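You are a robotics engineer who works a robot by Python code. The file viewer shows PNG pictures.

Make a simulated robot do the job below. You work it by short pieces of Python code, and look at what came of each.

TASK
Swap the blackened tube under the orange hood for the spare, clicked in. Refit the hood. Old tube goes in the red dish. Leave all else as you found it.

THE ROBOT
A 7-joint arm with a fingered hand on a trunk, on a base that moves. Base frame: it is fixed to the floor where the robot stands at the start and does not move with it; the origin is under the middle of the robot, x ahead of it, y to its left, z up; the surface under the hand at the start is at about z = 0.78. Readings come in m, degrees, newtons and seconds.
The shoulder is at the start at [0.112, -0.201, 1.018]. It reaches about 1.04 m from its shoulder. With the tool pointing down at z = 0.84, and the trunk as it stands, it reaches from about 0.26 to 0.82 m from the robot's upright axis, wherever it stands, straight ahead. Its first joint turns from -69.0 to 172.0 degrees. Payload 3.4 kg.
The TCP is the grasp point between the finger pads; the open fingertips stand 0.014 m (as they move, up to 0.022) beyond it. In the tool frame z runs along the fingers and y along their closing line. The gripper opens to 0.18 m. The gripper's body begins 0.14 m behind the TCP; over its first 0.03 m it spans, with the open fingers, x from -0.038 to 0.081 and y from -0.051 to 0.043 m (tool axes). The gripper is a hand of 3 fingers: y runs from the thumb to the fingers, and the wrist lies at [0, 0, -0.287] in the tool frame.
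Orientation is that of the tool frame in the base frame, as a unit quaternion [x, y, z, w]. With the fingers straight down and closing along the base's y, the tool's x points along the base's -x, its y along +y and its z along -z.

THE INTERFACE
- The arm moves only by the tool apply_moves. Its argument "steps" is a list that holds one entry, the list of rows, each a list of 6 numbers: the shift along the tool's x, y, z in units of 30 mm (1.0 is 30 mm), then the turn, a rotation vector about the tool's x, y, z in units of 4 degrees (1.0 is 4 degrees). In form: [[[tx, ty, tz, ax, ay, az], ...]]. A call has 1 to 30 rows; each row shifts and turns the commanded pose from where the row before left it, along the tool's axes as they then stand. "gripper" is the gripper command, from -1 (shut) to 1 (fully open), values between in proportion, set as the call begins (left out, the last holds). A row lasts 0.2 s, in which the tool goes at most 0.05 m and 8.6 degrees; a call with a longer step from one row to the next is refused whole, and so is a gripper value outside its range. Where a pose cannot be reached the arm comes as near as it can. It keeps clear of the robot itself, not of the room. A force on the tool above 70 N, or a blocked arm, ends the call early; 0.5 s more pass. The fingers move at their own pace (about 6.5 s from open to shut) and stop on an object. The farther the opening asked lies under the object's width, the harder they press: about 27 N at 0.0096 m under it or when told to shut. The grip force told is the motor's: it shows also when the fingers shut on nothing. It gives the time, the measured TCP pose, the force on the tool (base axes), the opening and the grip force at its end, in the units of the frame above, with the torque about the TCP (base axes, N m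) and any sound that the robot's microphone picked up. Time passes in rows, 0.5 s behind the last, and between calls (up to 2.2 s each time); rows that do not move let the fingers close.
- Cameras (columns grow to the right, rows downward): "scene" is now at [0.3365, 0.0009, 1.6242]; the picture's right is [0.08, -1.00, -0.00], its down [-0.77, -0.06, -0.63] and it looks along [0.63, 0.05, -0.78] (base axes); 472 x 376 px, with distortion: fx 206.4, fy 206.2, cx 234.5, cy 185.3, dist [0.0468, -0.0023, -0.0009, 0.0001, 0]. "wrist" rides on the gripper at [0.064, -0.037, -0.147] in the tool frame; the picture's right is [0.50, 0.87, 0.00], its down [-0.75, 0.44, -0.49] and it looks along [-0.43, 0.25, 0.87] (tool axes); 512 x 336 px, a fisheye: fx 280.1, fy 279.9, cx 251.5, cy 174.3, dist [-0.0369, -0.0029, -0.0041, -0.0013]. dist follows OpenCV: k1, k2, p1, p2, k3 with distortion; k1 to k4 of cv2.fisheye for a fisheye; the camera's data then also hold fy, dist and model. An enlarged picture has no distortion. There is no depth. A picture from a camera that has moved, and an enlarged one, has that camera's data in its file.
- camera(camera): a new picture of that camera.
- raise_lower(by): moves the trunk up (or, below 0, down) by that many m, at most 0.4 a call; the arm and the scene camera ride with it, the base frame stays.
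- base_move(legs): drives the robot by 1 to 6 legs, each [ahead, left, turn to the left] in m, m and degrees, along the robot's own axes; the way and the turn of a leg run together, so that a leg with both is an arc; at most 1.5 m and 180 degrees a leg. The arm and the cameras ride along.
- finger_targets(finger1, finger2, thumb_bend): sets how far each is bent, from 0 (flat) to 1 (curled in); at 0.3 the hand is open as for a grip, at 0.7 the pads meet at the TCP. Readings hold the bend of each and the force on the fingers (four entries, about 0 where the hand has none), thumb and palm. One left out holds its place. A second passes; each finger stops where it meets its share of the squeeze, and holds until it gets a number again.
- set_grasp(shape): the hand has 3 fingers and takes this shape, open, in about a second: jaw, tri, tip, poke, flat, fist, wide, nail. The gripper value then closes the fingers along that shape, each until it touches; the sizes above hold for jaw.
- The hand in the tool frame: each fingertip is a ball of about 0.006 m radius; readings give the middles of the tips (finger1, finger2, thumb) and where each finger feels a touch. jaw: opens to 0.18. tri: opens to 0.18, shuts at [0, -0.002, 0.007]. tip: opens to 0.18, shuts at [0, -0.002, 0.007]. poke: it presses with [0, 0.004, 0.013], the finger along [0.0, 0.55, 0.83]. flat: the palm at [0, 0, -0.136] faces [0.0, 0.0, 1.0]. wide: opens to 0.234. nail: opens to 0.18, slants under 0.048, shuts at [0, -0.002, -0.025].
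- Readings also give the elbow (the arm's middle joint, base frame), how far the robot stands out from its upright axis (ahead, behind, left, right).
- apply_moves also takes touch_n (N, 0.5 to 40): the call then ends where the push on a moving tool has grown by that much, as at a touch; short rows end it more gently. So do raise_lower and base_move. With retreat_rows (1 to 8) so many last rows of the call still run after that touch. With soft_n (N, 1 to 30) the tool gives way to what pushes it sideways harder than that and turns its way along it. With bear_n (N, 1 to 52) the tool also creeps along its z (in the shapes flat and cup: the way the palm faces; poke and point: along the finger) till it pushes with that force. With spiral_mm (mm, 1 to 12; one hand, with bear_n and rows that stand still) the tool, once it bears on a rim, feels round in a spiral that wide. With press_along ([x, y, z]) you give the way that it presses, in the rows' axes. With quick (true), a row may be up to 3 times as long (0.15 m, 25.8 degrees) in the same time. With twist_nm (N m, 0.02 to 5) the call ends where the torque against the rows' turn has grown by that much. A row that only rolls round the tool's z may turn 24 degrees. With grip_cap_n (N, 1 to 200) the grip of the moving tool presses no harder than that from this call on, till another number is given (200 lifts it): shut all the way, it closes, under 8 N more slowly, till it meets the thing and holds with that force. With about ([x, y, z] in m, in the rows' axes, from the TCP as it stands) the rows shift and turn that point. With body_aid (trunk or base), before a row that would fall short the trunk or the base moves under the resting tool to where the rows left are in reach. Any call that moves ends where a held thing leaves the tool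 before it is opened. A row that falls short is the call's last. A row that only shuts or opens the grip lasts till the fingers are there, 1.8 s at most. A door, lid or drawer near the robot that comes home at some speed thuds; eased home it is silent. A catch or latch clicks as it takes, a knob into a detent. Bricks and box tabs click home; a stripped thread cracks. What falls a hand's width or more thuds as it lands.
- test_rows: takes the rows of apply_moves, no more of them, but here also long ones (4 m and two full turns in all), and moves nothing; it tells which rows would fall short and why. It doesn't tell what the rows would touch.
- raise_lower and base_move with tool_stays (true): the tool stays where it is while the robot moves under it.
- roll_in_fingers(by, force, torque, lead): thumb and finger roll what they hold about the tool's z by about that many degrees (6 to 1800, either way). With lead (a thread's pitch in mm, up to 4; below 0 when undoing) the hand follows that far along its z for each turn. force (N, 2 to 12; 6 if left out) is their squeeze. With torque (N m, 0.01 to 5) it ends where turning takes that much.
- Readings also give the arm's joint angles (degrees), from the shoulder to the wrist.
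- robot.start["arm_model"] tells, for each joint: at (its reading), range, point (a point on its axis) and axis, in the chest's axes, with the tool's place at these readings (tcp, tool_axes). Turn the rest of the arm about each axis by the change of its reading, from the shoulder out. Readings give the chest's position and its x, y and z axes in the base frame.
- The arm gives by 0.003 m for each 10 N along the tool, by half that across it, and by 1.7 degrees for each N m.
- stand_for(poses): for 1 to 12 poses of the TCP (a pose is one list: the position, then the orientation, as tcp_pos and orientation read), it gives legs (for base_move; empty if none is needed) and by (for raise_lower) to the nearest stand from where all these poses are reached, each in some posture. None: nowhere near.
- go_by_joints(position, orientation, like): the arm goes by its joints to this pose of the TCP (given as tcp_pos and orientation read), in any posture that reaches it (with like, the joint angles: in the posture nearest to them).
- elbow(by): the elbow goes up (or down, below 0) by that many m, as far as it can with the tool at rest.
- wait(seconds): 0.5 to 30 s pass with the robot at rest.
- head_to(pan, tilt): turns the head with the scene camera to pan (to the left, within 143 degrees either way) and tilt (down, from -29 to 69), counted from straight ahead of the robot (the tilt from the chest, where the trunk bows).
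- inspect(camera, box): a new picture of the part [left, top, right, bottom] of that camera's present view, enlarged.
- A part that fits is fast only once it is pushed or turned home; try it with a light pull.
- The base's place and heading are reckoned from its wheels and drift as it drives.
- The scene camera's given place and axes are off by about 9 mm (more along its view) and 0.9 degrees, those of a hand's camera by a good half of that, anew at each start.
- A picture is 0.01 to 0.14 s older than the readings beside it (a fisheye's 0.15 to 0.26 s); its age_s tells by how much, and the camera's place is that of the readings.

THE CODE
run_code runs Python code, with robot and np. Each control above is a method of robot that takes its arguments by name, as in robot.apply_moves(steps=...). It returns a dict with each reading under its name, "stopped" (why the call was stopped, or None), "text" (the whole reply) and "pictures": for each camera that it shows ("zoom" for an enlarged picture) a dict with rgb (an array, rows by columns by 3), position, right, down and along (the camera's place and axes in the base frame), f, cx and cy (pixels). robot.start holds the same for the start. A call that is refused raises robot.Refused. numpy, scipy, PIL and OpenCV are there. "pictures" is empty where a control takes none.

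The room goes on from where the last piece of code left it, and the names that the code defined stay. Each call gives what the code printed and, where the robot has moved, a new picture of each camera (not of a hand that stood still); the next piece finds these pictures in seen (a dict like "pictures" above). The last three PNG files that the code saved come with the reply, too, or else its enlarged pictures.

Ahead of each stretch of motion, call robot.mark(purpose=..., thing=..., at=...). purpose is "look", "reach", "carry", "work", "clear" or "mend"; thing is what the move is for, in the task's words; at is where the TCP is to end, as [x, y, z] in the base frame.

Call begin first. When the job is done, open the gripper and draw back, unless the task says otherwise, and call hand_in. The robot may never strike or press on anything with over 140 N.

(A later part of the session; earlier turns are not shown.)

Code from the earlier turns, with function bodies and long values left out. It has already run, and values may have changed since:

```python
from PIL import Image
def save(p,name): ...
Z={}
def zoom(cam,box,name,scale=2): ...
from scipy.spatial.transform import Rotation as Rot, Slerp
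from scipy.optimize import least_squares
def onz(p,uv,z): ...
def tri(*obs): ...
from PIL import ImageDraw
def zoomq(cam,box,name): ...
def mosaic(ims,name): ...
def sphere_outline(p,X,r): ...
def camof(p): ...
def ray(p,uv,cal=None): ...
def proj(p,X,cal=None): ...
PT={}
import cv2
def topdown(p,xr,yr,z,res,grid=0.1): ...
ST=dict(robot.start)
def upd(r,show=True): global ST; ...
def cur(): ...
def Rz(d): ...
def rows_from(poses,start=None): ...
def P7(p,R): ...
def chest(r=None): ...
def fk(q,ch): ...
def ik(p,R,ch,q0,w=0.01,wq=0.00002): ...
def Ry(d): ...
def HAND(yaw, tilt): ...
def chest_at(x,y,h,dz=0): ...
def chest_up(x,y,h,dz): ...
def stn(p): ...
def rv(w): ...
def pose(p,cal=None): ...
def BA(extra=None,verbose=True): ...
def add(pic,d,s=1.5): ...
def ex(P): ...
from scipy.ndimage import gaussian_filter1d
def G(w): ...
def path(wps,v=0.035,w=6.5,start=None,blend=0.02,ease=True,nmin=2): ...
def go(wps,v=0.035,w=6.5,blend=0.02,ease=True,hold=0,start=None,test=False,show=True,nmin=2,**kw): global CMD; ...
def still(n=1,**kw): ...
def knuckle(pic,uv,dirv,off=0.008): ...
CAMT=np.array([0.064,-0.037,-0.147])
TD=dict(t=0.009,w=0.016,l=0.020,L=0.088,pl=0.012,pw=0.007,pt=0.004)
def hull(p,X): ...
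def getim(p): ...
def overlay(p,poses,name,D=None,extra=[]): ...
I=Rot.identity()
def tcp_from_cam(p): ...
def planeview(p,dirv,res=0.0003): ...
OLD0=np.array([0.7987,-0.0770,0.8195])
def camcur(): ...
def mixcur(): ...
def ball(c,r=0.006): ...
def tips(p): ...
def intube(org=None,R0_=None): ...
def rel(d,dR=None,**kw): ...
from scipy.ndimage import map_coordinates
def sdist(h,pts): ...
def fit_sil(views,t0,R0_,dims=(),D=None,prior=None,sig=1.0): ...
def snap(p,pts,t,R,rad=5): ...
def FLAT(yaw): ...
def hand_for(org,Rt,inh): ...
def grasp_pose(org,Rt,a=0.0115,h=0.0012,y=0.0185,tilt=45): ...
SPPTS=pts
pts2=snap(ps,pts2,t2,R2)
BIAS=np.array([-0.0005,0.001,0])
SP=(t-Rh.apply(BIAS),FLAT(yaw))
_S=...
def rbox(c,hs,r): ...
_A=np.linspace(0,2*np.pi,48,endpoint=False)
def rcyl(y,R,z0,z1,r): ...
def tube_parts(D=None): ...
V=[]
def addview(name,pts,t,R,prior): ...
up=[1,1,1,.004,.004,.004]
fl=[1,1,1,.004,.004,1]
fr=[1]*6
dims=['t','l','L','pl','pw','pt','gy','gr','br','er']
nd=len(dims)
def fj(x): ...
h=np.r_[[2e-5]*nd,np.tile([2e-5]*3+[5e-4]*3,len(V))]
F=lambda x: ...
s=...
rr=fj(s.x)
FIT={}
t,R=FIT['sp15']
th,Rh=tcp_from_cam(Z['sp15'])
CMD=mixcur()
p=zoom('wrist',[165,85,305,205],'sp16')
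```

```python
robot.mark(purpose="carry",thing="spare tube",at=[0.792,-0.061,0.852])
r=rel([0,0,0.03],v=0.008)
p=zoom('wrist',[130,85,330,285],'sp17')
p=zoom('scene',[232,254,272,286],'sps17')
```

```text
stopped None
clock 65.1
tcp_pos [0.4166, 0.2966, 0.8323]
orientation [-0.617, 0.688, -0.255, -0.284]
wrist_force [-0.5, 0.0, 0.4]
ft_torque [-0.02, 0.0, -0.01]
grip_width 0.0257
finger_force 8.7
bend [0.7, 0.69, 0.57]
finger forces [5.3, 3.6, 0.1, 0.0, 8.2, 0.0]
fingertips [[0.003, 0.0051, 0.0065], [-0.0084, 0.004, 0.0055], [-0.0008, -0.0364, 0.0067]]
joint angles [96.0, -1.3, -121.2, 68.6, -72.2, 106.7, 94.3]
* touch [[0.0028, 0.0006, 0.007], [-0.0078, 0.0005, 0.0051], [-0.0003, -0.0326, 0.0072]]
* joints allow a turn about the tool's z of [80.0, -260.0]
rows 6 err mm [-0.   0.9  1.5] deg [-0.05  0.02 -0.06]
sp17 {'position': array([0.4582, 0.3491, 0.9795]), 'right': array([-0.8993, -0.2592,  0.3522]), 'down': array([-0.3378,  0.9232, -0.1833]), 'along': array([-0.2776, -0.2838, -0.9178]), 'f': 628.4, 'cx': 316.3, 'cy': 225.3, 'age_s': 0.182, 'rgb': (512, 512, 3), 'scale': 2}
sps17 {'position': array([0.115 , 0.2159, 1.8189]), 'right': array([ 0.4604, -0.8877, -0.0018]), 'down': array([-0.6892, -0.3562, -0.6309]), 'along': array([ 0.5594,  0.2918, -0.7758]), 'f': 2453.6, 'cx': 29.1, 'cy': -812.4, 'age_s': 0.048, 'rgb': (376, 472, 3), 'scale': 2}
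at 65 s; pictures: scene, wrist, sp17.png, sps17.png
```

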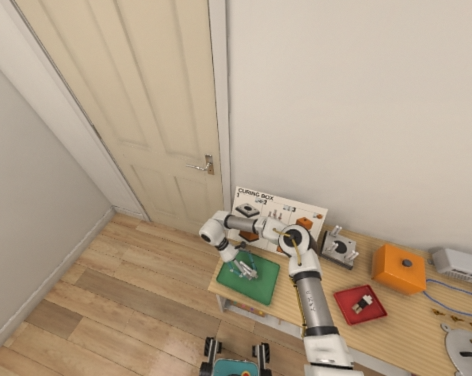

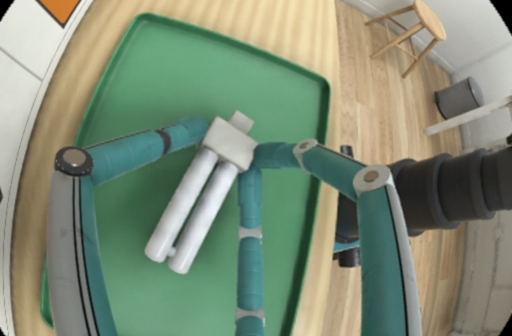

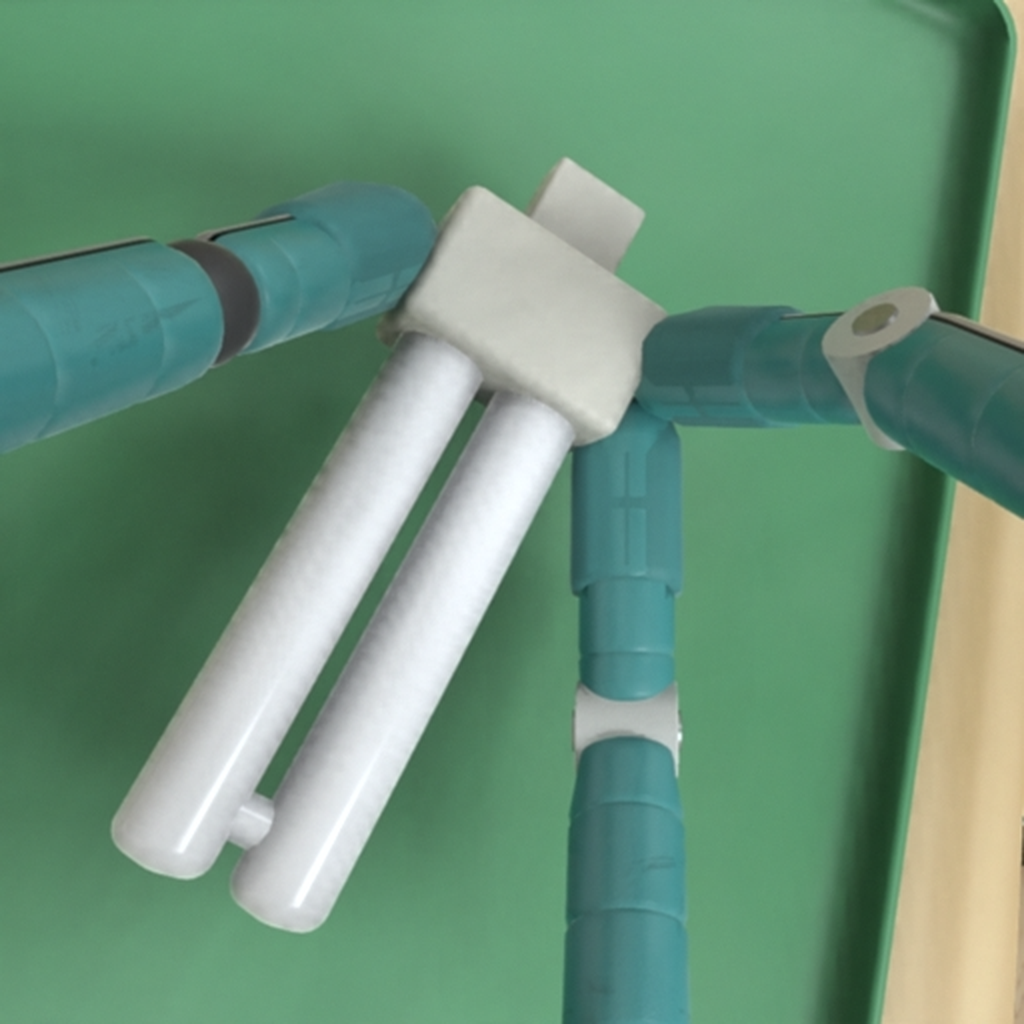

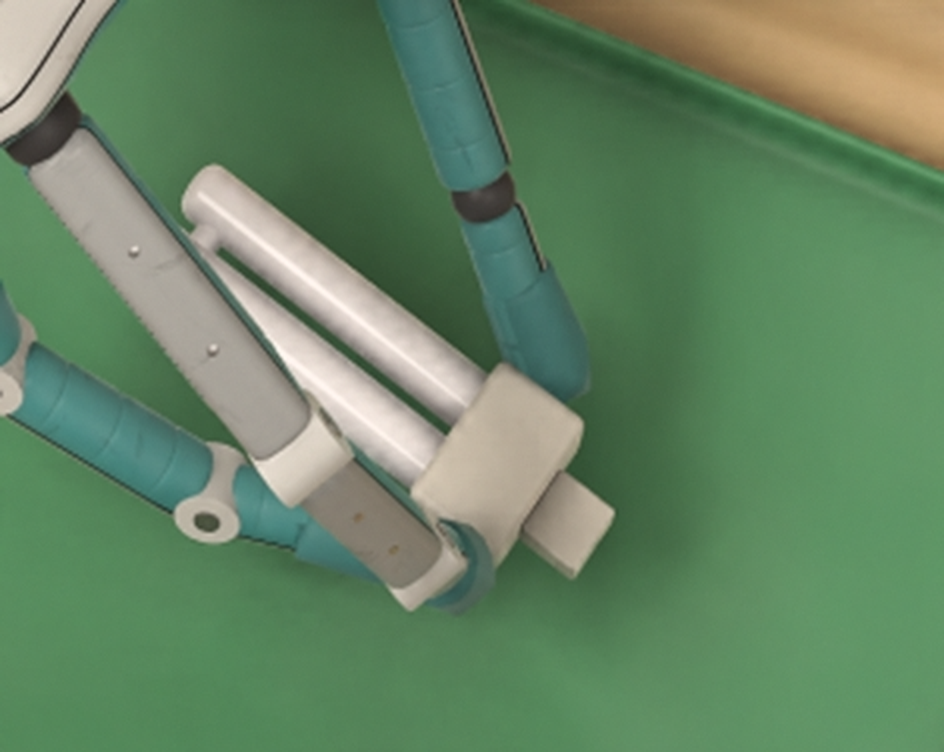

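```python
def fit2(views,t0,R0_):
    parts=tube_parts();n=3+3*len(views)
    def f(x):
        R=Rot.from_rotvec(x[:3])*R0_;res=[]
        for j,(p,pts) in enumerate(views):
            tt=t0+x[3:6]+(x[3+3*j:6+3*j] if j else 0)
            res.append(np.concatenate([sdist(hull(p,tt+R.apply(parts[i])),q) for i,q in pts.items()]))
        res.append(x[6:]/0.004);return res
    F=lambda x:np.concatenate(f(x));h=np.r_[[5e-4]*3,[2e-5]*(n-3)]
    s=least_squares(F,np.zeros(n),jac=lambda x:np.stack([(F(x+h*e)-F(x-h*e))/(2*h@e) for e in np.eye(n)],1),loss='cauchy',f_scale=1.5,x_scale='jac',max_nfev=40)
    sd=np.sqrt(np.diag(np.linalg.pinv(s.jac.T@s.jac)))
    print('res',[np.round(a,1) for a in f(s.x)],'sd deg',np.degrees(sd[:3]),'mm',sd[3:6]*1000,'off',s.x[6:])
    return t0+s.x[3:6],Rot.from_rotvec(s.x[:3])*R0_,s.x[6:]
pw,ps=Z['sp17'],Z['sps17'];th,Rh=tcp_from_cam(pw)
A={0:[(477,185),(505,199),(640,292),(455,206),(378,330),(595,441),(625,415),(483,400)],1:[(350,416),(260,568),(160,737),(111,828),(140,866),(188,879),(270,770),(350,622),(440,456)],2:[(440,492),(360,638),(290,765),(231,888),(260,921),(303,933),(380,818),(460,666),(540,513)],3:[(545,183),(535,198),(590,173),(625,197),(636,236),(623,260)]}
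B={0:[(503,363),(540,382),(582,425),(570,455),(515,530),(413,494),(430,517),(505,550)],1:[(270,206),(350,269),(440,341),(182,205),(210,164),(260,274),(400,383)],2:[(280,302),(400,397),(405,476)],3:[(580,484),(600,500),(600,541),(587,561),(560,566),(535,548)]}
t,R,_,e,_=fit_sil([(pw,A)],th+Rh.apply([0.006,-0.015,0.016]),Rh*HAND(0,45).inv());A=snap(pw,A,t,R,3)
t2,R2,_,e,_=fit_sil([(ps,B)],t,R,prior=[.005]*3+[.1]*3);B=snap(ps,B,t2,R2,3)
print((SP[1].inv()*R).as_rotvec(degrees=True),(SP[1].inv()*R2).as_rotvec(degrees=True))
t,R,off=fit2([(pw,A),(ps,B)],t,R);print((SP[1].inv()*R).as_rotvec(degrees=True))
overlay(pw,[(t,R)],'o1.png');overlay(ps,[(t+off,R)],'o2.png')
INH=(Rh.inv().apply(t-th),Rh.inv()*R);print(INH[0],(HAND(0,45)*INH[1]).as_rotvec(degrees=True));PTS17=A
for x in ST['touch']: print(np.round(1000*INH[1].inv().apply(x+BIAS-INH[0]),1))
```

```text
[ 4.5368 -0.8179 -0.9264] [ 3.6455 -4.2252 -9.9424]
res [array([-1.6, -0.1, -1.8, -1.3, -0.2, -0.5, -1.2, -0.9,  0.2,  0.1, -0.4,
        0.2, -0.1,  0.7,  2.8,  0.9,  0.2,  1.4,  0.9,  0.5,  0.8, -0. ,
       -0.4, -0.1,  0.5,  0.8, -5.3, -4.3,  2.8,  2.4, -0.6, -0.8]), array([ -2.7,  -0.3,  -0.2,  -0.1,  -3. ,  -1.4, -12.6,   0. ,   0.1,
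        -0.3,  -1.2,   1.2,   0.9,   0.3,  -0.6,   0.4,   0.4,  -7. ,
        -0.4,  -0.7,   5.2,   5.6,  -6.4,  -0.7]), array([ 0.2, -0.1,  1. ])] sd deg [0.3515 0.8952 0.0635] mm [0.0704 0.0586 0.2757] off [ 0.0007 -0.0004  0.0041]
[ 4.4901 -1.0358 -1.7345]
[ 0.0039 -0.0145  0.015 ] [ 4.3822 -0.9174 -1.6956]
[-4.9 16.4  5.6]
[ 1.4 17.2 14.4]
[ -1.5 -16.4  10.2]
at 65 s; pictures: o1.png, o2.png
```

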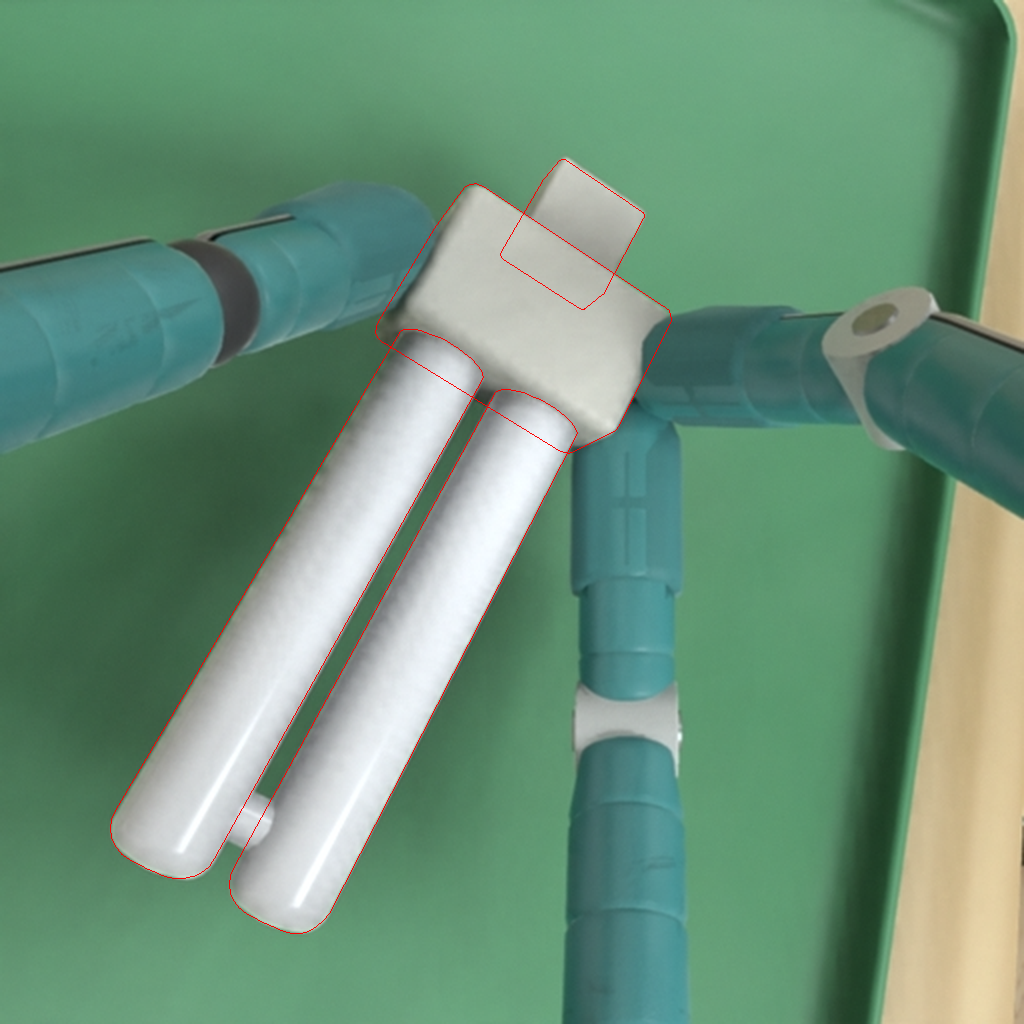

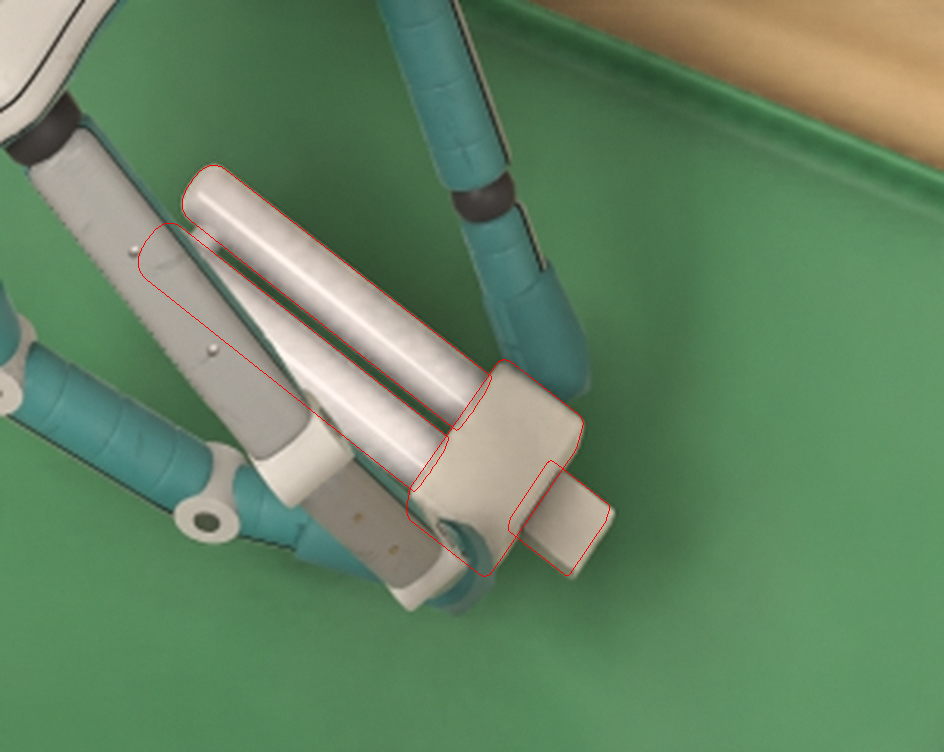

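```python
TD.update(pl=0.0129)
SOCK=np.array([0.7993,-0.0767,0.8192]);RS=Rz(-0.1)
ph,RH=hand_for(SOCK+[0,0,0.088],RS,INH);print(ph)
sl=Slerp([0,1],Rot.concatenate([CMD[1],RH]))
wps=[([0.43,0.235,0.885],sl(0.06)),([0.56,0.0,0.955],sl(0.55)),([0.70,-0.055,0.968],sl(0.9)),([0.775,-0.061,0.96],RH),(ph,RH)]
n=np.cross(PT['c7']-PT['c5'],PT['c6']-PT['c5']);n/=np.linalg.norm(n);u=np.cross([0,0,1],n);u/=np.linalg.norm(u);u*=np.sign(u[1]);w=np.cross(n,u);w*=np.sign(w[2])
CARD=np.array([PT['c5']+a*u+b*w for a in np.arange(-0.01,0.43,0.01) for b in np.arange(-0.01,0.31,0.01)])
TUB=np.array([[x,y+s,z] for x,y in [(0.703,-0.0767),(0.703,0.0075),(0.799,0.0075)] for s in(-.007,.007) for z in np.arange(0.83,0.905,0.005)])
HPTS=np.array([[0,0,.007],[0,-.037,.007],[.03,.018,-.02],[-.03,.018,-.02],[.045,.026,-.07],[-.045,.026,-.07],[0,-.068,-.078],CAMT,[0,0,-.15],[0,0,-.287],INH[0]+INH[1].apply([0,0,-.013]),INH[0]+INH[1].apply([0,0,.088])])
from scipy.spatial.distance import cdist
st=mixcur()
for q,Q in path(wps,start=st,v=0.03,w=6.5,blend=0.015):
    X=q+Q.apply(HPTS);print(q,round(cdist(X,CARD).min(),3),round(cdist(X,TUB).min(),3))
go(wps,start=st,v=0.03,w=6.5,blend=0.015,test=True)
```

```text
[ 0.7913 -0.0614  0.9196]
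[0.4176 0.2887 0.8375] 0.124 0.364
[0.4208 0.2746 0.85  ] 0.131 0.351
[0.4258 0.2534 0.8686] 0.141 0.332
[0.4331 0.2313 0.8843] 0.145 0.312
[0.4453 0.2074 0.8932] 0.143 0.286
[0.4587 0.1831 0.9005] 0.139 0.26
[0.4722 0.1588 0.9077] 0.136 0.235
[0.4856 0.1344 0.915 ] 0.134 0.211
[0.4991 0.1101 0.9222] 0.131 0.189
[0.5126 0.0858 0.9295] 0.13 0.17
[0.526  0.0614 0.9367] 0.128 0.155
[0.5395 0.0371 0.9439] 0.128 0.144
[0.5533 0.0135 0.951 ] 0.129 0.136
[ 0.571  -0.0033  0.9557] 0.129 0.127
[ 0.5926 -0.0128  0.958 ] 0.123 0.11
[ 0.6148 -0.0215  0.9601] 0.116 0.093
[ 0.6369 -0.0302  0.9621] 0.112 0.073
[ 0.659  -0.0389  0.9642] 0.112 0.054
[ 0.6813 -0.0475  0.9662] 0.116 0.041
[ 0.7052 -0.0544  0.9668] 0.121 0.038
[ 0.7328 -0.0576  0.9645] 0.121 0.051
[ 0.7603 -0.0598  0.9603] 0.122 0.058
[ 0.7798 -0.0611  0.9452] 0.124 0.058
[ 0.7877 -0.0613  0.9284] 0.123 0.053
[ 0.7913 -0.0614  0.9196] 0.123 0.046
25 every row is in reach
fingertips at the last pose, as now bent (base frame): [[0.795, -0.056, 0.912], [0.803, -0.056, 0.921], [0.798, -0.096, 0.917]]
at 65 s; pictures: scene, wrist
```

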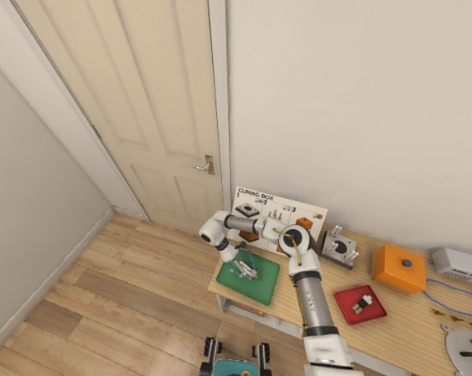

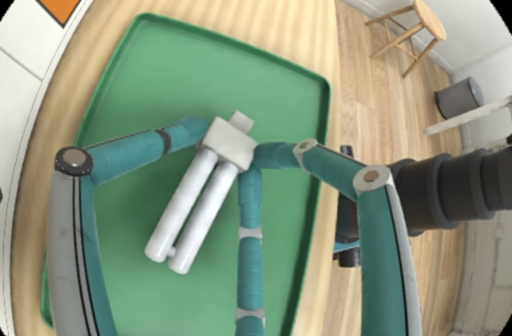

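```python
wps[-1]=(ph+[0,0,0.005],RH)
r=go(wps,start=st,v=0.03,w=6.5,blend=0.015,hold=1)
zoom('wrist',[130,85,330,285],'sp18')
zoom('wrist',[225,0,325,85],'sock18')
zoom('scene',[316,215,376,272],'box18');zoomq('wrist',[235,0,490,190],'ref18');
```

```text
stopped None
clock 70.5
tcp_pos [0.7921, -0.0612, 0.9231]
orientation [-0.029, 0.925, -0.03, 0.377]
wrist_force [-0.2, 0.7, -0.9]
ft_torque [-0.02, -0.04, -0.03]
grip_width 0.0257
finger_force 8.5
bend [0.7, 0.69, 0.57]
finger forces [5.2, 3.6, 0.0, 0.1, 8.2, 0.0]
fingertips [[0.003, 0.0051, 0.0065], [-0.0084, 0.004, 0.0055], [-0.0008, -0.0364, 0.0067]]
joint angles [116.6, 78.4, -119.4, 102.6, -126.6, 56.2, 146.9]
* touch [[0.0029, 0.0002, 0.0064], [-0.008, 0.0001, 0.0051], [0.0002, -0.0319, 0.007]]
* joints allow a turn about the tool's z of [20.0, -320.0]
rows 25 err mm [ 0.8  0.2 -1.5] deg [-0.06 -0.26  0.17]
sp18 {'position': array([ 0.6443, -0.0979,  0.9876]), 'right': array([-0.3842,  0.8249, -0.4146]), 'down': array([0.1836, 0.5083, 0.8414]), 'along': array([ 0.9048,  0.2472, -0.3468]), 'f': 628.4, 'cx': 316.3, 'cy': 225.3, 'age_s': 0.188, 'rgb': (512, 512, 3), 'scale': 2}
sock18 {'position': array([ 0.6443, -0.0979,  0.9876]), 'right': array([-0.3842,  0.8249, -0.4146]), 'down': array([0.1836, 0.5083, 0.8414]), 'along': array([ 0.9048,  0.2472, -0.3468]), 'f': 1185.7, 'cx': 132.6, 'cy': 902.4, 'age_s': 0.188, 'rgb': (512, 512, 3), 'scale': 2}
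box18 {'position': array([0.1157, 0.2073, 1.8193]), 'right': array([ 0.4604, -0.8877, -0.0062]), 'down': array([-0.6895, -0.3532, -0.6323]), 'along': array([ 0.5591,  0.2955, -0.7747]), 'f': 1375.4, 'cx': -493.5, 'cy': -194.6, 'age_s': 0.021, 'rgb': (376, 472, 3), 'scale': 2}
at 71 s; pictures: scene, wrist, sp18.png, sock18.png, box18.png
```

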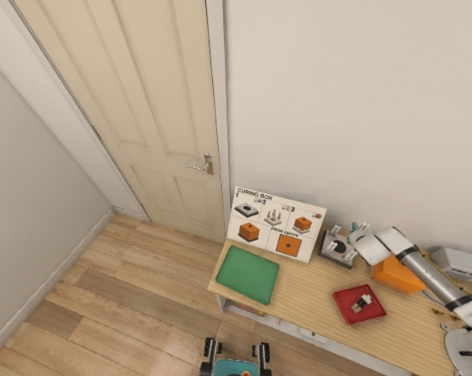

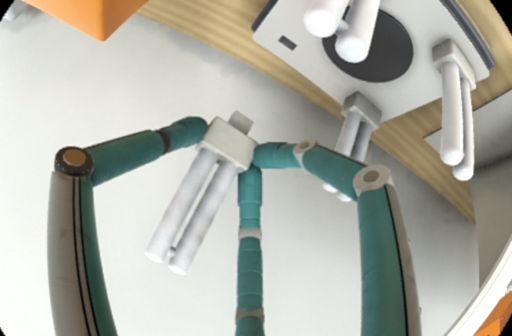

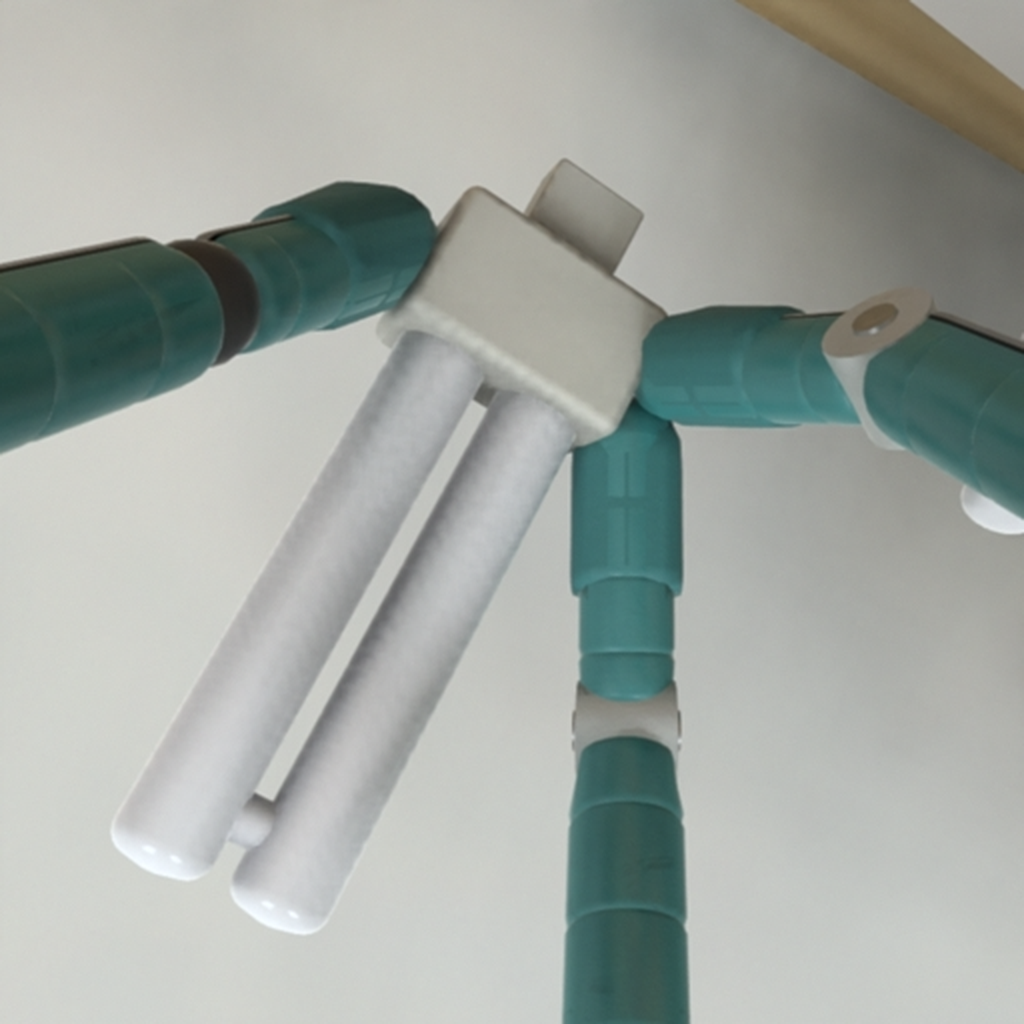

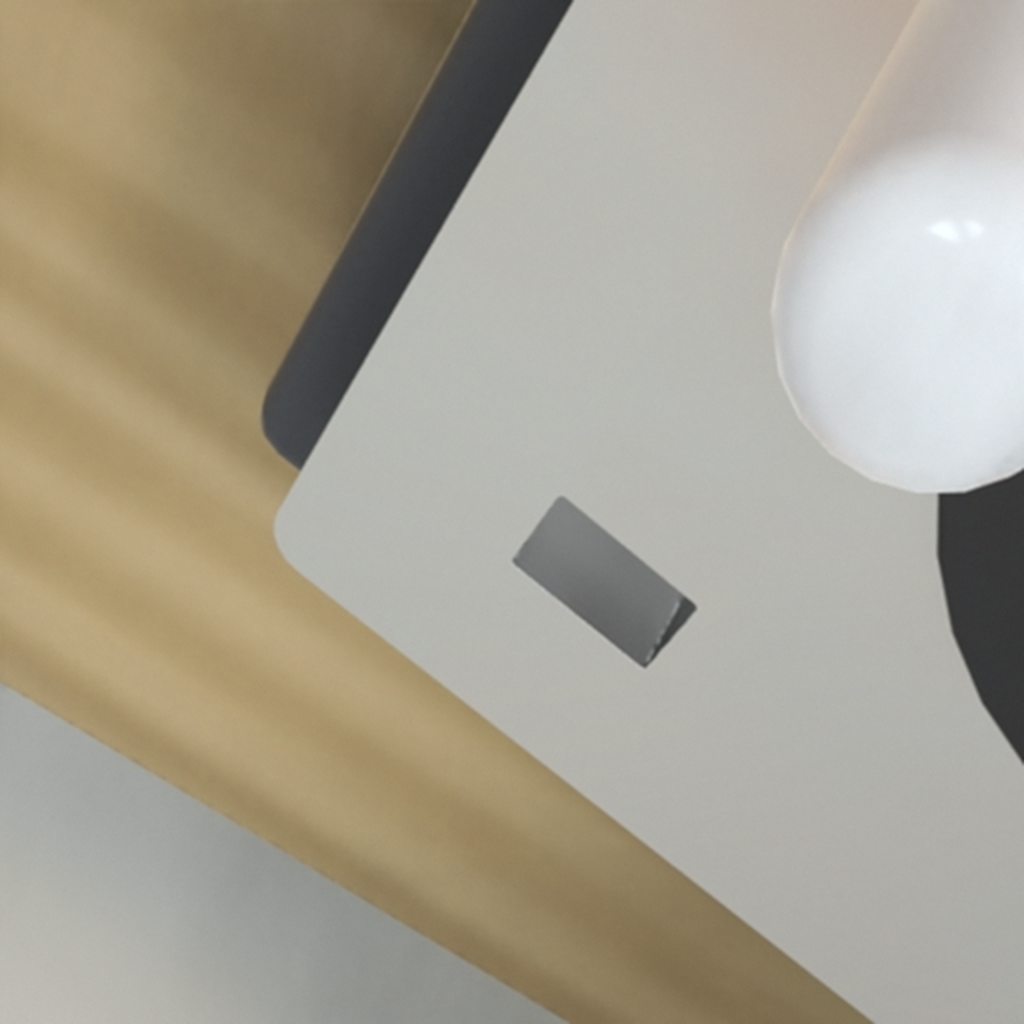

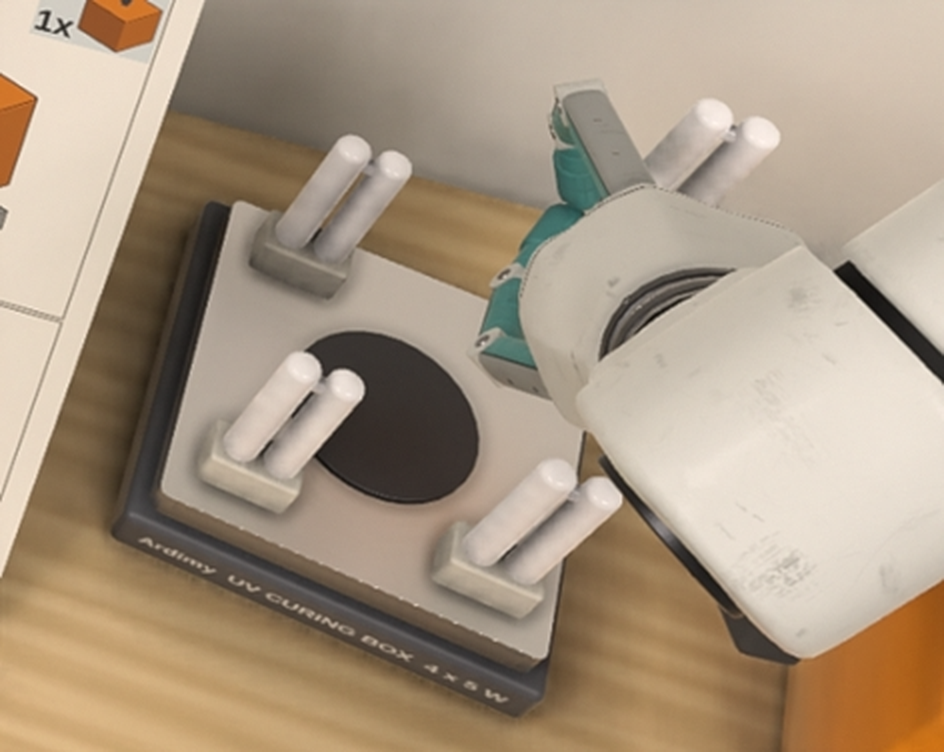

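```python
def prep(p):
    if 'lin' not in p:
        im=np.array(getim(p)).astype(np.float32)
        p['lin']=cv2.GaussianBlur(im,(0,0),0.8)
        teal=((im[...,1]-im[...,0]>18)&(im[...,2]-im[...,0]>18)).astype(np.uint8)
        p['mask']=cv2.dilate(teal,np.ones((19,19),np.uint8))
    return p['lin'],p['mask']
def edge_pts(p,parts,rad,step=14,gmin=2.0,noocc=()):
    im,mask=prep(p);H,W=mask.shape;o,M=pose(p)
    hs=[hull(p,X) if ((X-o)@M)[:,2].min()>0.005 else None for X in parts];out={}
    s=np.arange(-rad-3,rad+3.01,0.25)
    for i,h in enumerate(hs):
        if h is None: continue
        hh=np.r_[h,h[:1]];c=np.r_[0,np.cumsum(np.linalg.norm(np.diff(hh,axis=0),axis=1))];u=np.arange(0,c[-1],step)
        at=lambda u:np.c_[np.interp(u%c[-1],c,hh[:,0]),np.interp(u%c[-1],c,hh[:,1])]
        q=at(u);tg=at(u+2)-at(u-2);tg/=np.linalg.norm(tg,axis=1)[:,None];n=np.c_[tg[:,1],-tg[:,0]]
        k=(q[:,0]>rad+6)&(q[:,0]<W-rad-6)&(q[:,1]>rad+6)&(q[:,1]<H-rad-6);q,tg,n=q[k],tg[k],n[k]
        if not len(q): continue
        k=mask[q[:,1].astype(int),q[:,0].astype(int)]==0
        for j,g in enumerate(hs):
            if j!=i and g is not None:
                d=sdist(g,q);k&=(np.abs(d) if j in noocc else d)>rad+5
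        q,tg,n=q[k],tg[k],n[k]
        if not len(q): continue
        Pq=q[:,None,None]+s[None,:,None,None]*n[:,None,None]+np.array([-3,-1.5,0,1.5,3])[None,None,:,None]*tg[:,None,None]
        prof=np.stack([map_coordinates(im[...,c_],[Pq[...,1],Pq[...,0]],order=1).mean(2) for c_ in range(3)],-1)
        g=np.linalg.norm(gaussian_filter1d(prof,3,axis=1,order=1,mode='nearest'),axis=2)[:,12:-12]*4;ss=s[12:-12]
        j=g.argmax(1);ok=(g.max(1)>gmin)&(j>0)&(j<len(ss)-1)
        if ok.any(): out[i]=(q+ss[j][:,None]*n)[ok]
    return out
def dense(pics,model,x0,h,prior,rads=(8,4,3),noocc=(),gmin=4):
    x=np.array(x0,float);h=np.array(h);prior=np.array(prior)
    for rad in rads:
        parts=model(x);E=[edge_pts(p,parts,rad,noocc=noocc,gmin=gmin) for p in pics]
        def F(x):
            parts=model(x);return np.concatenate([sdist(hull(p,parts[i]),q) for p,e in zip(pics,E) for i,q in e.items()]+[(x-x0)/prior])
        s=least_squares(F,x,jac=lambda x:(lambda f0:np.stack([(F(x+h*e)-f0)/(h@e) for e in np.eye(len(h))],1))(F(x)),loss='cauchy',f_scale=1.0 if rad<6 else 3,x_scale='jac',max_nfev=7);x=s.x
    sd=np.sqrt(np.diag(np.linalg.pinv(s.jac.T@s.jac)));print('n',len(s.fun),'med',np.median(np.abs(s.fun)))
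    return x,sd,E
def draw(p,parts,E=None):
    im=getim(p);d=ImageDraw.Draw(im);o,M=pose(p)
    for X in parts:
        if ((X-o)@M)[:,2].min()>0.005: h=hull(p,X);d.line([tuple(a) for a in h]+[tuple(h[0])],fill=(255,0,0))
    for q in (E or {}).values():
        for a in q: d.ellipse([a[0]-1.5,a[1]-1.5,a[0]+1.5,a[1]+1.5],fill=(0,0,255))
    return im
def z2(box,name,cam='wrist'):
    p=zoomq(cam,box,name);p['scale']=2;return p
hp=[z2([190,100,275,185],'h18a'),z2([135,195,220,280],'h18b'),Z['sp18']]
th,Rh=tcp_from_cam(Z['sp18']);t0=th+Rh.apply(INH[0]);R0_=Rh*INH[1]
dm=['pl','pw','pt','gy','gr','l','t','w','br','er','pr']
def mh(x):
    D=dict(TD);D.update({k:TD[k]+x[6+i] for i,k in enumerate(dm)});R=Rot.from_rotvec(x[3:6])*R0_
    return [t0+x[:3]+R.apply(X) for X in tube_parts(D)]
x,sd,E=dense(hp,mh,np.zeros(6+len(dm)),[1e-5]*3+[2e-4]*3+[1e-5]*len(dm),[.01]*3+[.1]*3+[.0005,.0001,.0002,.0001,.0001,.0002,.0002,.0001,.0005,.0005,.0003])
print(t0+x[:3],(Rot.from_rotvec(x[3:6])*R0_).as_rotvec(degrees=True),sd[:3]*1000,np.degrees(sd[3:6]),{k:round(float(1000*(TD[k]+x[6+i])),2) for i,k in enumerate(dm)})
draw(hp[0],mh(x),E[0]).save('o1.png');XH=x
TUBES=[(-0.048,-0.042),(-0.048,0.042),(0.048,0.042)]
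def rrect(hx,hy,r,c=(0,0),z=0):
    return np.array([[c[0]+i*(hx-r+r*np.cos(a)),c[1]+j*(hy-r+r*np.sin(a)),z] for i in(-1,1) for j in(-1,1) for a in np.linspace(0,np.pi/2,6)])
BD=dict(deck=0.068,sx=0.00425,sy=0.0073,gap=0.0)
def box_parts(B,D=None):
    tp=tube_parts(D)[:3]
    return [rrect(B['deck'],B['deck'],0.004),rrect(B['sx'],B['sy'],0.0002,(0.048,-0.042))]+[X+[a,b,B['gap']] for a,b in TUBES for X in tp]
BOX0=SOCK-[0.048,-0.042,0];bm=list(BD)
def mb(x):
    B={k:BD[k]+x[6+i] for i,k in enumerate(bm)};R=Rot.from_rotvec(x[3:6]);D=dict(TD);D['L']+=x[10];return [BOX0+x[:3]+R.apply(X) for X in box_parts(B,D)]
bp=[Z['sock18'],z2([295,0,400,135],'b18b'),z2([410,25,500,185],'b18c')]
x,sd,E=dense(bp,mb,np.zeros(11),[1e-5]*3+[2e-4]*3+[1e-5]*5,[.003]*3+[.01]*3+[.002,.001,.001,.001,.001],rads=(16,8,4,3),noocc=(0,1))
print(BOX0+x[:3],np.degrees(x[3:6]),sd[:3]*1000,np.degrees(sd[3:6]),{k:round(float(1000*(BD[k]+x[6+i])),2) for i,k in enumerate(bm)},TD['L']+x[10],'socket',mb(x)[1].mean(0));XB=x
mosaic([draw(p,mb(x),e).resize((760,760),Image.LANCZOS) for p,e in zip(bp,E)],'o2.png')
```

```text
n 578 med 0.27627324879517995
[ 0.8    -0.0766  0.9115] [-0.257  -0.5727 -1.6258] [0.1801 0.0253 0.0502] [0.0315 0.2079 0.1145] {'pl': 12.72, 'pw': 6.93, 'pt': 3.94, 'gy': 7.12, 'gr': 5.85, 'l': 19.86, 't': 9.05, 'w': 15.87, 'br': 2.12, 'er': 3.4, 'pr': 0.88}
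n 661 med 0.2761195525985812
[ 0.7514 -0.035   0.8185] [-0.0218 -0.2763  0.058 ] [0.0255 0.0153 0.0471] [0.0131 0.0202 0.0084] {'deck': 68.03, 'sx': 4.25, 'sy': 7.28, 'gap': 0.2} 0.08907622144567179 socket [ 0.7995 -0.077   0.8187]
at 71 s; pictures: o1.png
```

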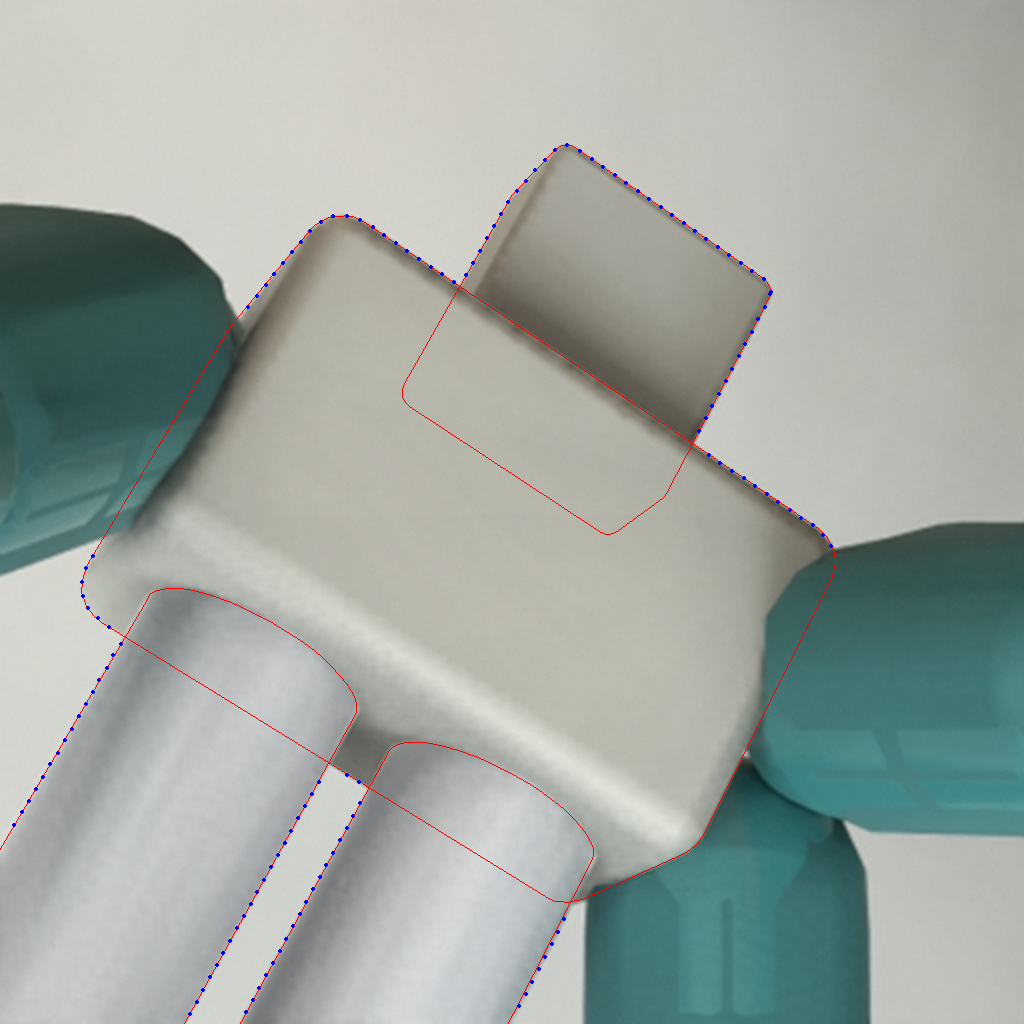

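```python
TD.update(L=0.089,w=0.016,l=0.020,t=0.009,pl=0.013,pw=0.007,pt=0.004,gy=0.0072,gr=0.00592,br=0.0021,er=0.0035,pr=0.0009)
dm=['pl','gy','gr','br','er','pr'];t0=t0+XH[:3]+[0.0014,0.0002,-0.0007];R0_=Rot.from_rotvec(XH[3:6])*R0_
x,sd,E=dense(hp,mh,np.zeros(6+len(dm)),[1e-5]*3+[2e-4]*3+[1e-5]*len(dm),[.01]*3+[.1]*3+[.0003,.0001,.0001,.0005,.0005,.0003],rads=(4,3))
TH=(t0+x[:3],Rot.from_rotvec(x[3:6])*R0_)
print(TH[0],TH[1].as_rotvec(degrees=True),sd[:3]*1000,np.degrees(sd[3:6]),{k:round(float(1000*(TD[k]+x[6+i])),2) for i,k in enumerate(dm)})
TD.update({k:TD[k]+x[6+i] for i,k in enumerate(dm)})
INH=(Rh.inv().apply(TH[0]-th),Rh.inv()*TH[1])
x0=XB.copy();x0[10]=0
x,sd,E=dense(bp,mb,x0,[1e-5]*3+[2e-4]*3+[1e-5]*5,[.003]*3+[.01]*3+[.002,.001,.001,.001,.001],rads=(4,3),noocc=(0,1))
print(BOX0+x[:3],np.degrees(x[3:6]),{k:round(float(1000*(BD[k]+x[6+i])),2) for i,k in enumerate(bm)},TD['L']+x[10],'socket',mb(x)[1].mean(0));XB=x
BX=(BOX0+x[:3],Rot.from_rotvec(x[3:6]));draw(bp[1],mb(x),E[1]).save('o2.png');BD.update({k:BD[k]+x[6+i] for i,k in enumerate(bm)})
def report(BX,TH):
    R=BX[1].inv()*TH[1];o=BX[1].inv().apply(TH[0]-BX[0])-[0.048,-0.042,0]
    print('in socket frame: origin',np.round(o*1000,2),'post tip',np.round(1000*(o+R.apply([0,0,-TD['pl']])),2),'top',np.round(1000*(o+R.apply([0,0,0.089])),2),'rot',R.as_rotvec(degrees=True))
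report(BX,TH)
# scene check
ps=z2([328,218,370,258],'box18z','scene')
def ms(x): return [BX[0]+[x[0],x[1],0]+BX[1].apply(X) for X in box_parts(BD)[2:]]+[TH[0]+[x[0]+x[2],x[1]+x[3],0]+TH[1].apply(X) for X in tube_parts()[1:3]]
x,sd,E=dense([ps],ms,np.zeros(4),[1e-5]*4,[.003]*4,rads=(8,4,3));print(x*1000,sd*1000);draw(ps,ms(x),E[0]).save('o1.png')
```

```text
n 574 med 0.25129081609772186
[ 0.8014 -0.0764  0.9108] [-0.2399 -0.6748 -1.5567] [0.0998 0.0138 0.0331] [0.0253 0.1916 0.1139] {'pl': 12.86, 'gy': 7.18, 'gr': 5.9, 'br': 2.02, 'er': 3.44, 'pr': 0.94}
n 642 med 0.3174862611324478
[ 0.7514 -0.0351  0.8186] [ 0.0143 -0.3432  0.0404] {'deck': 67.97, 'sx': 4.24, 'sy': 7.25, 'gap': 0.12} 0.08933225280011962 socket [ 0.7994 -0.0771  0.8188]
in socket frame: origin [ 2.6   0.64 91.97] post tip [ 2.67  0.58 79.11] top [  2.09   1.05 180.97] rot [-0.2591 -0.3318 -1.5962]
n 170 med 0.5378727248516803
[ 0.3156  0.3493 -1.6012 -0.0187] [0.0752 0.0439 0.1414 0.0875]
at 71 s; pictures: o2.png, o1.png
```

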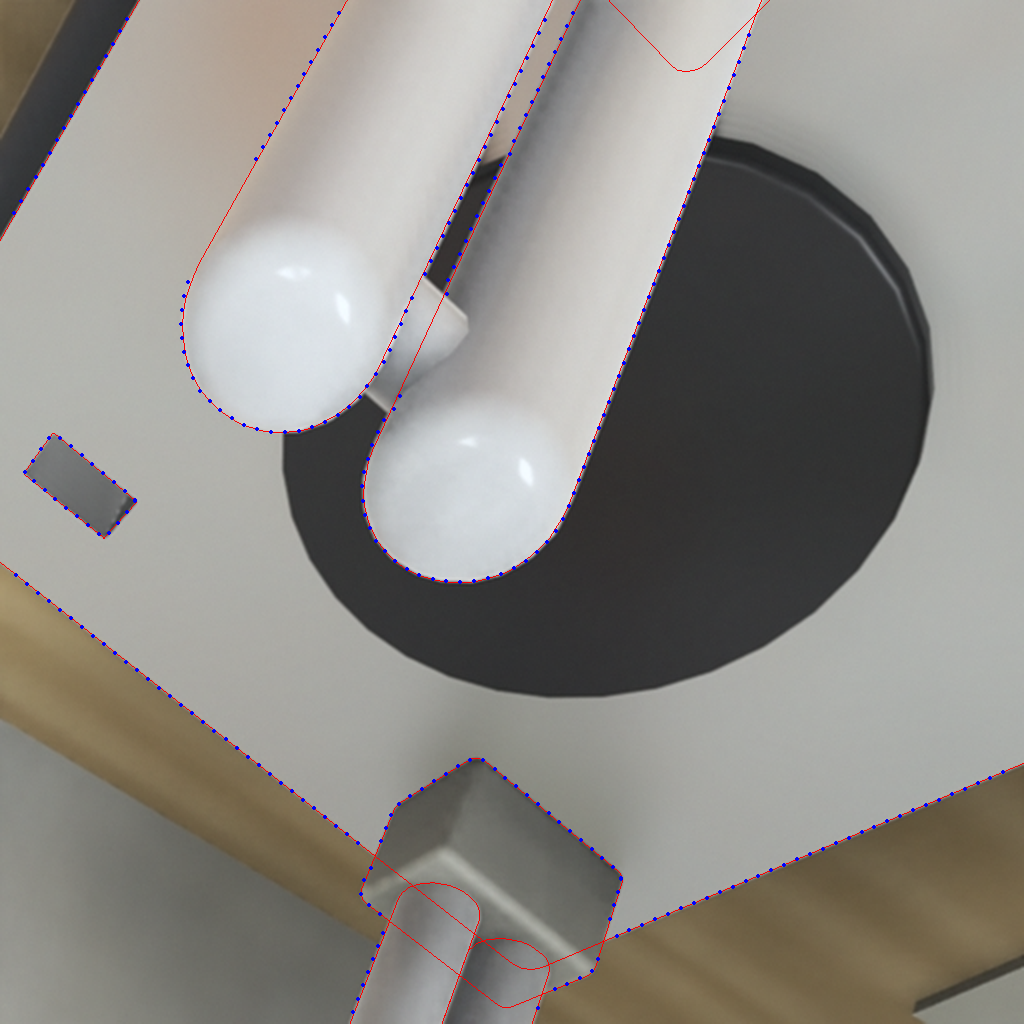

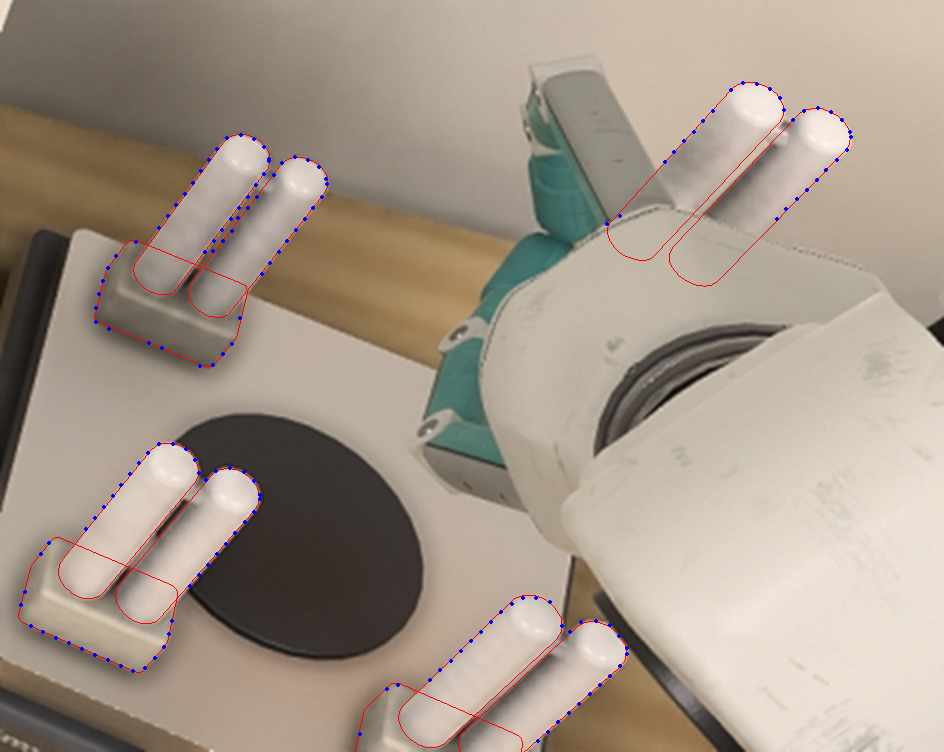

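```python
def tube_move(d,rot=(0,0,0),**kw):
    tip=INH[0]+INH[1].apply([0,0,-TD['pl']]);p,R=CMD
    R2=Rot.from_rotvec(rot,degrees=True)*R
    return go([(p+R.apply(tip)+np.array(d)-R2.apply(tip),R2)],start=CMD,**kw)
r=tube_move([-0.0024,-0.0006,-0.0745],(0.25,0.4,1.6),v=0.012,hold=2)
def mbx(x):
    R=Rot.from_rotvec(x[3:6])*BX[1];return [BX[0]+x[:3]+R.apply(X) for X in BPARTS]+HELD
BPARTS=box_parts(BD)
def look_low(tag):
    global HELD
    pics=[z2([190,45,300,185],tag+'a'),z2([170,0,400,290],tag+'b'),z2([290,130,380,300],tag+'c'),z2([400,80,505,325],tag+'d')]
    th,Rh=tcp_from_cam(pics[0]);TH=(th+Rh.apply(INH[0]),Rh*INH[1]);HELD=[TH[0]+TH[1].apply(X) for X in tube_parts()]
    return pics,TH
pics,TH=look_low('l19');report(BX,TH)
draw(pics[0],mbx(np.zeros(6))).save('o1.png');draw(pics[1],mbx(np.zeros(6))).save('o2.png')
```

```text
stopped None
clock 72.8
tcp_pos [0.7907, -0.0611, 0.8506]
orientation [-0.039, 0.926, -0.022, 0.374]
wrist_force [0.3, 0.6, 0.0]
ft_torque [-0.02, 0.03, 0.02]
grip_width 0.0257
finger_force 8.5
bend [0.7, 0.69, 0.57]
finger forces [5.2, 3.5, 0.0, 0.0, 8.1, 0.0]
fingertips [[0.003, 0.0051, 0.0065], [-0.0084, 0.004, 0.0055], [-0.0008, -0.0364, 0.0067]]
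joint angles [107.7, 76.5, -120.2, 100.3, -132.8, 48.3, 153.1]
* mean force [0.04, -0.24, -0.24]
* touch [[0.0038, 0.0016, 0.0065], [-0.0081, -0.0005, 0.006], [-0.0003, -0.0324, 0.0066]]
* joints allow a turn about the tool's z of [20.0, -330.0]
rows 11 err mm [2.1 1.3 0.4] deg [ 0.1  -0.24 -0.04]
in socket frame: origin [ 0.27  1.23 17.6 ] post tip [0.25 1.29 4.74] top [  0.38   0.84 106.6 ] rot [ 0.2529  0.0708 -0.0505]
at 73 s; pictures: scene, wrist, o1.png, o2.png
```

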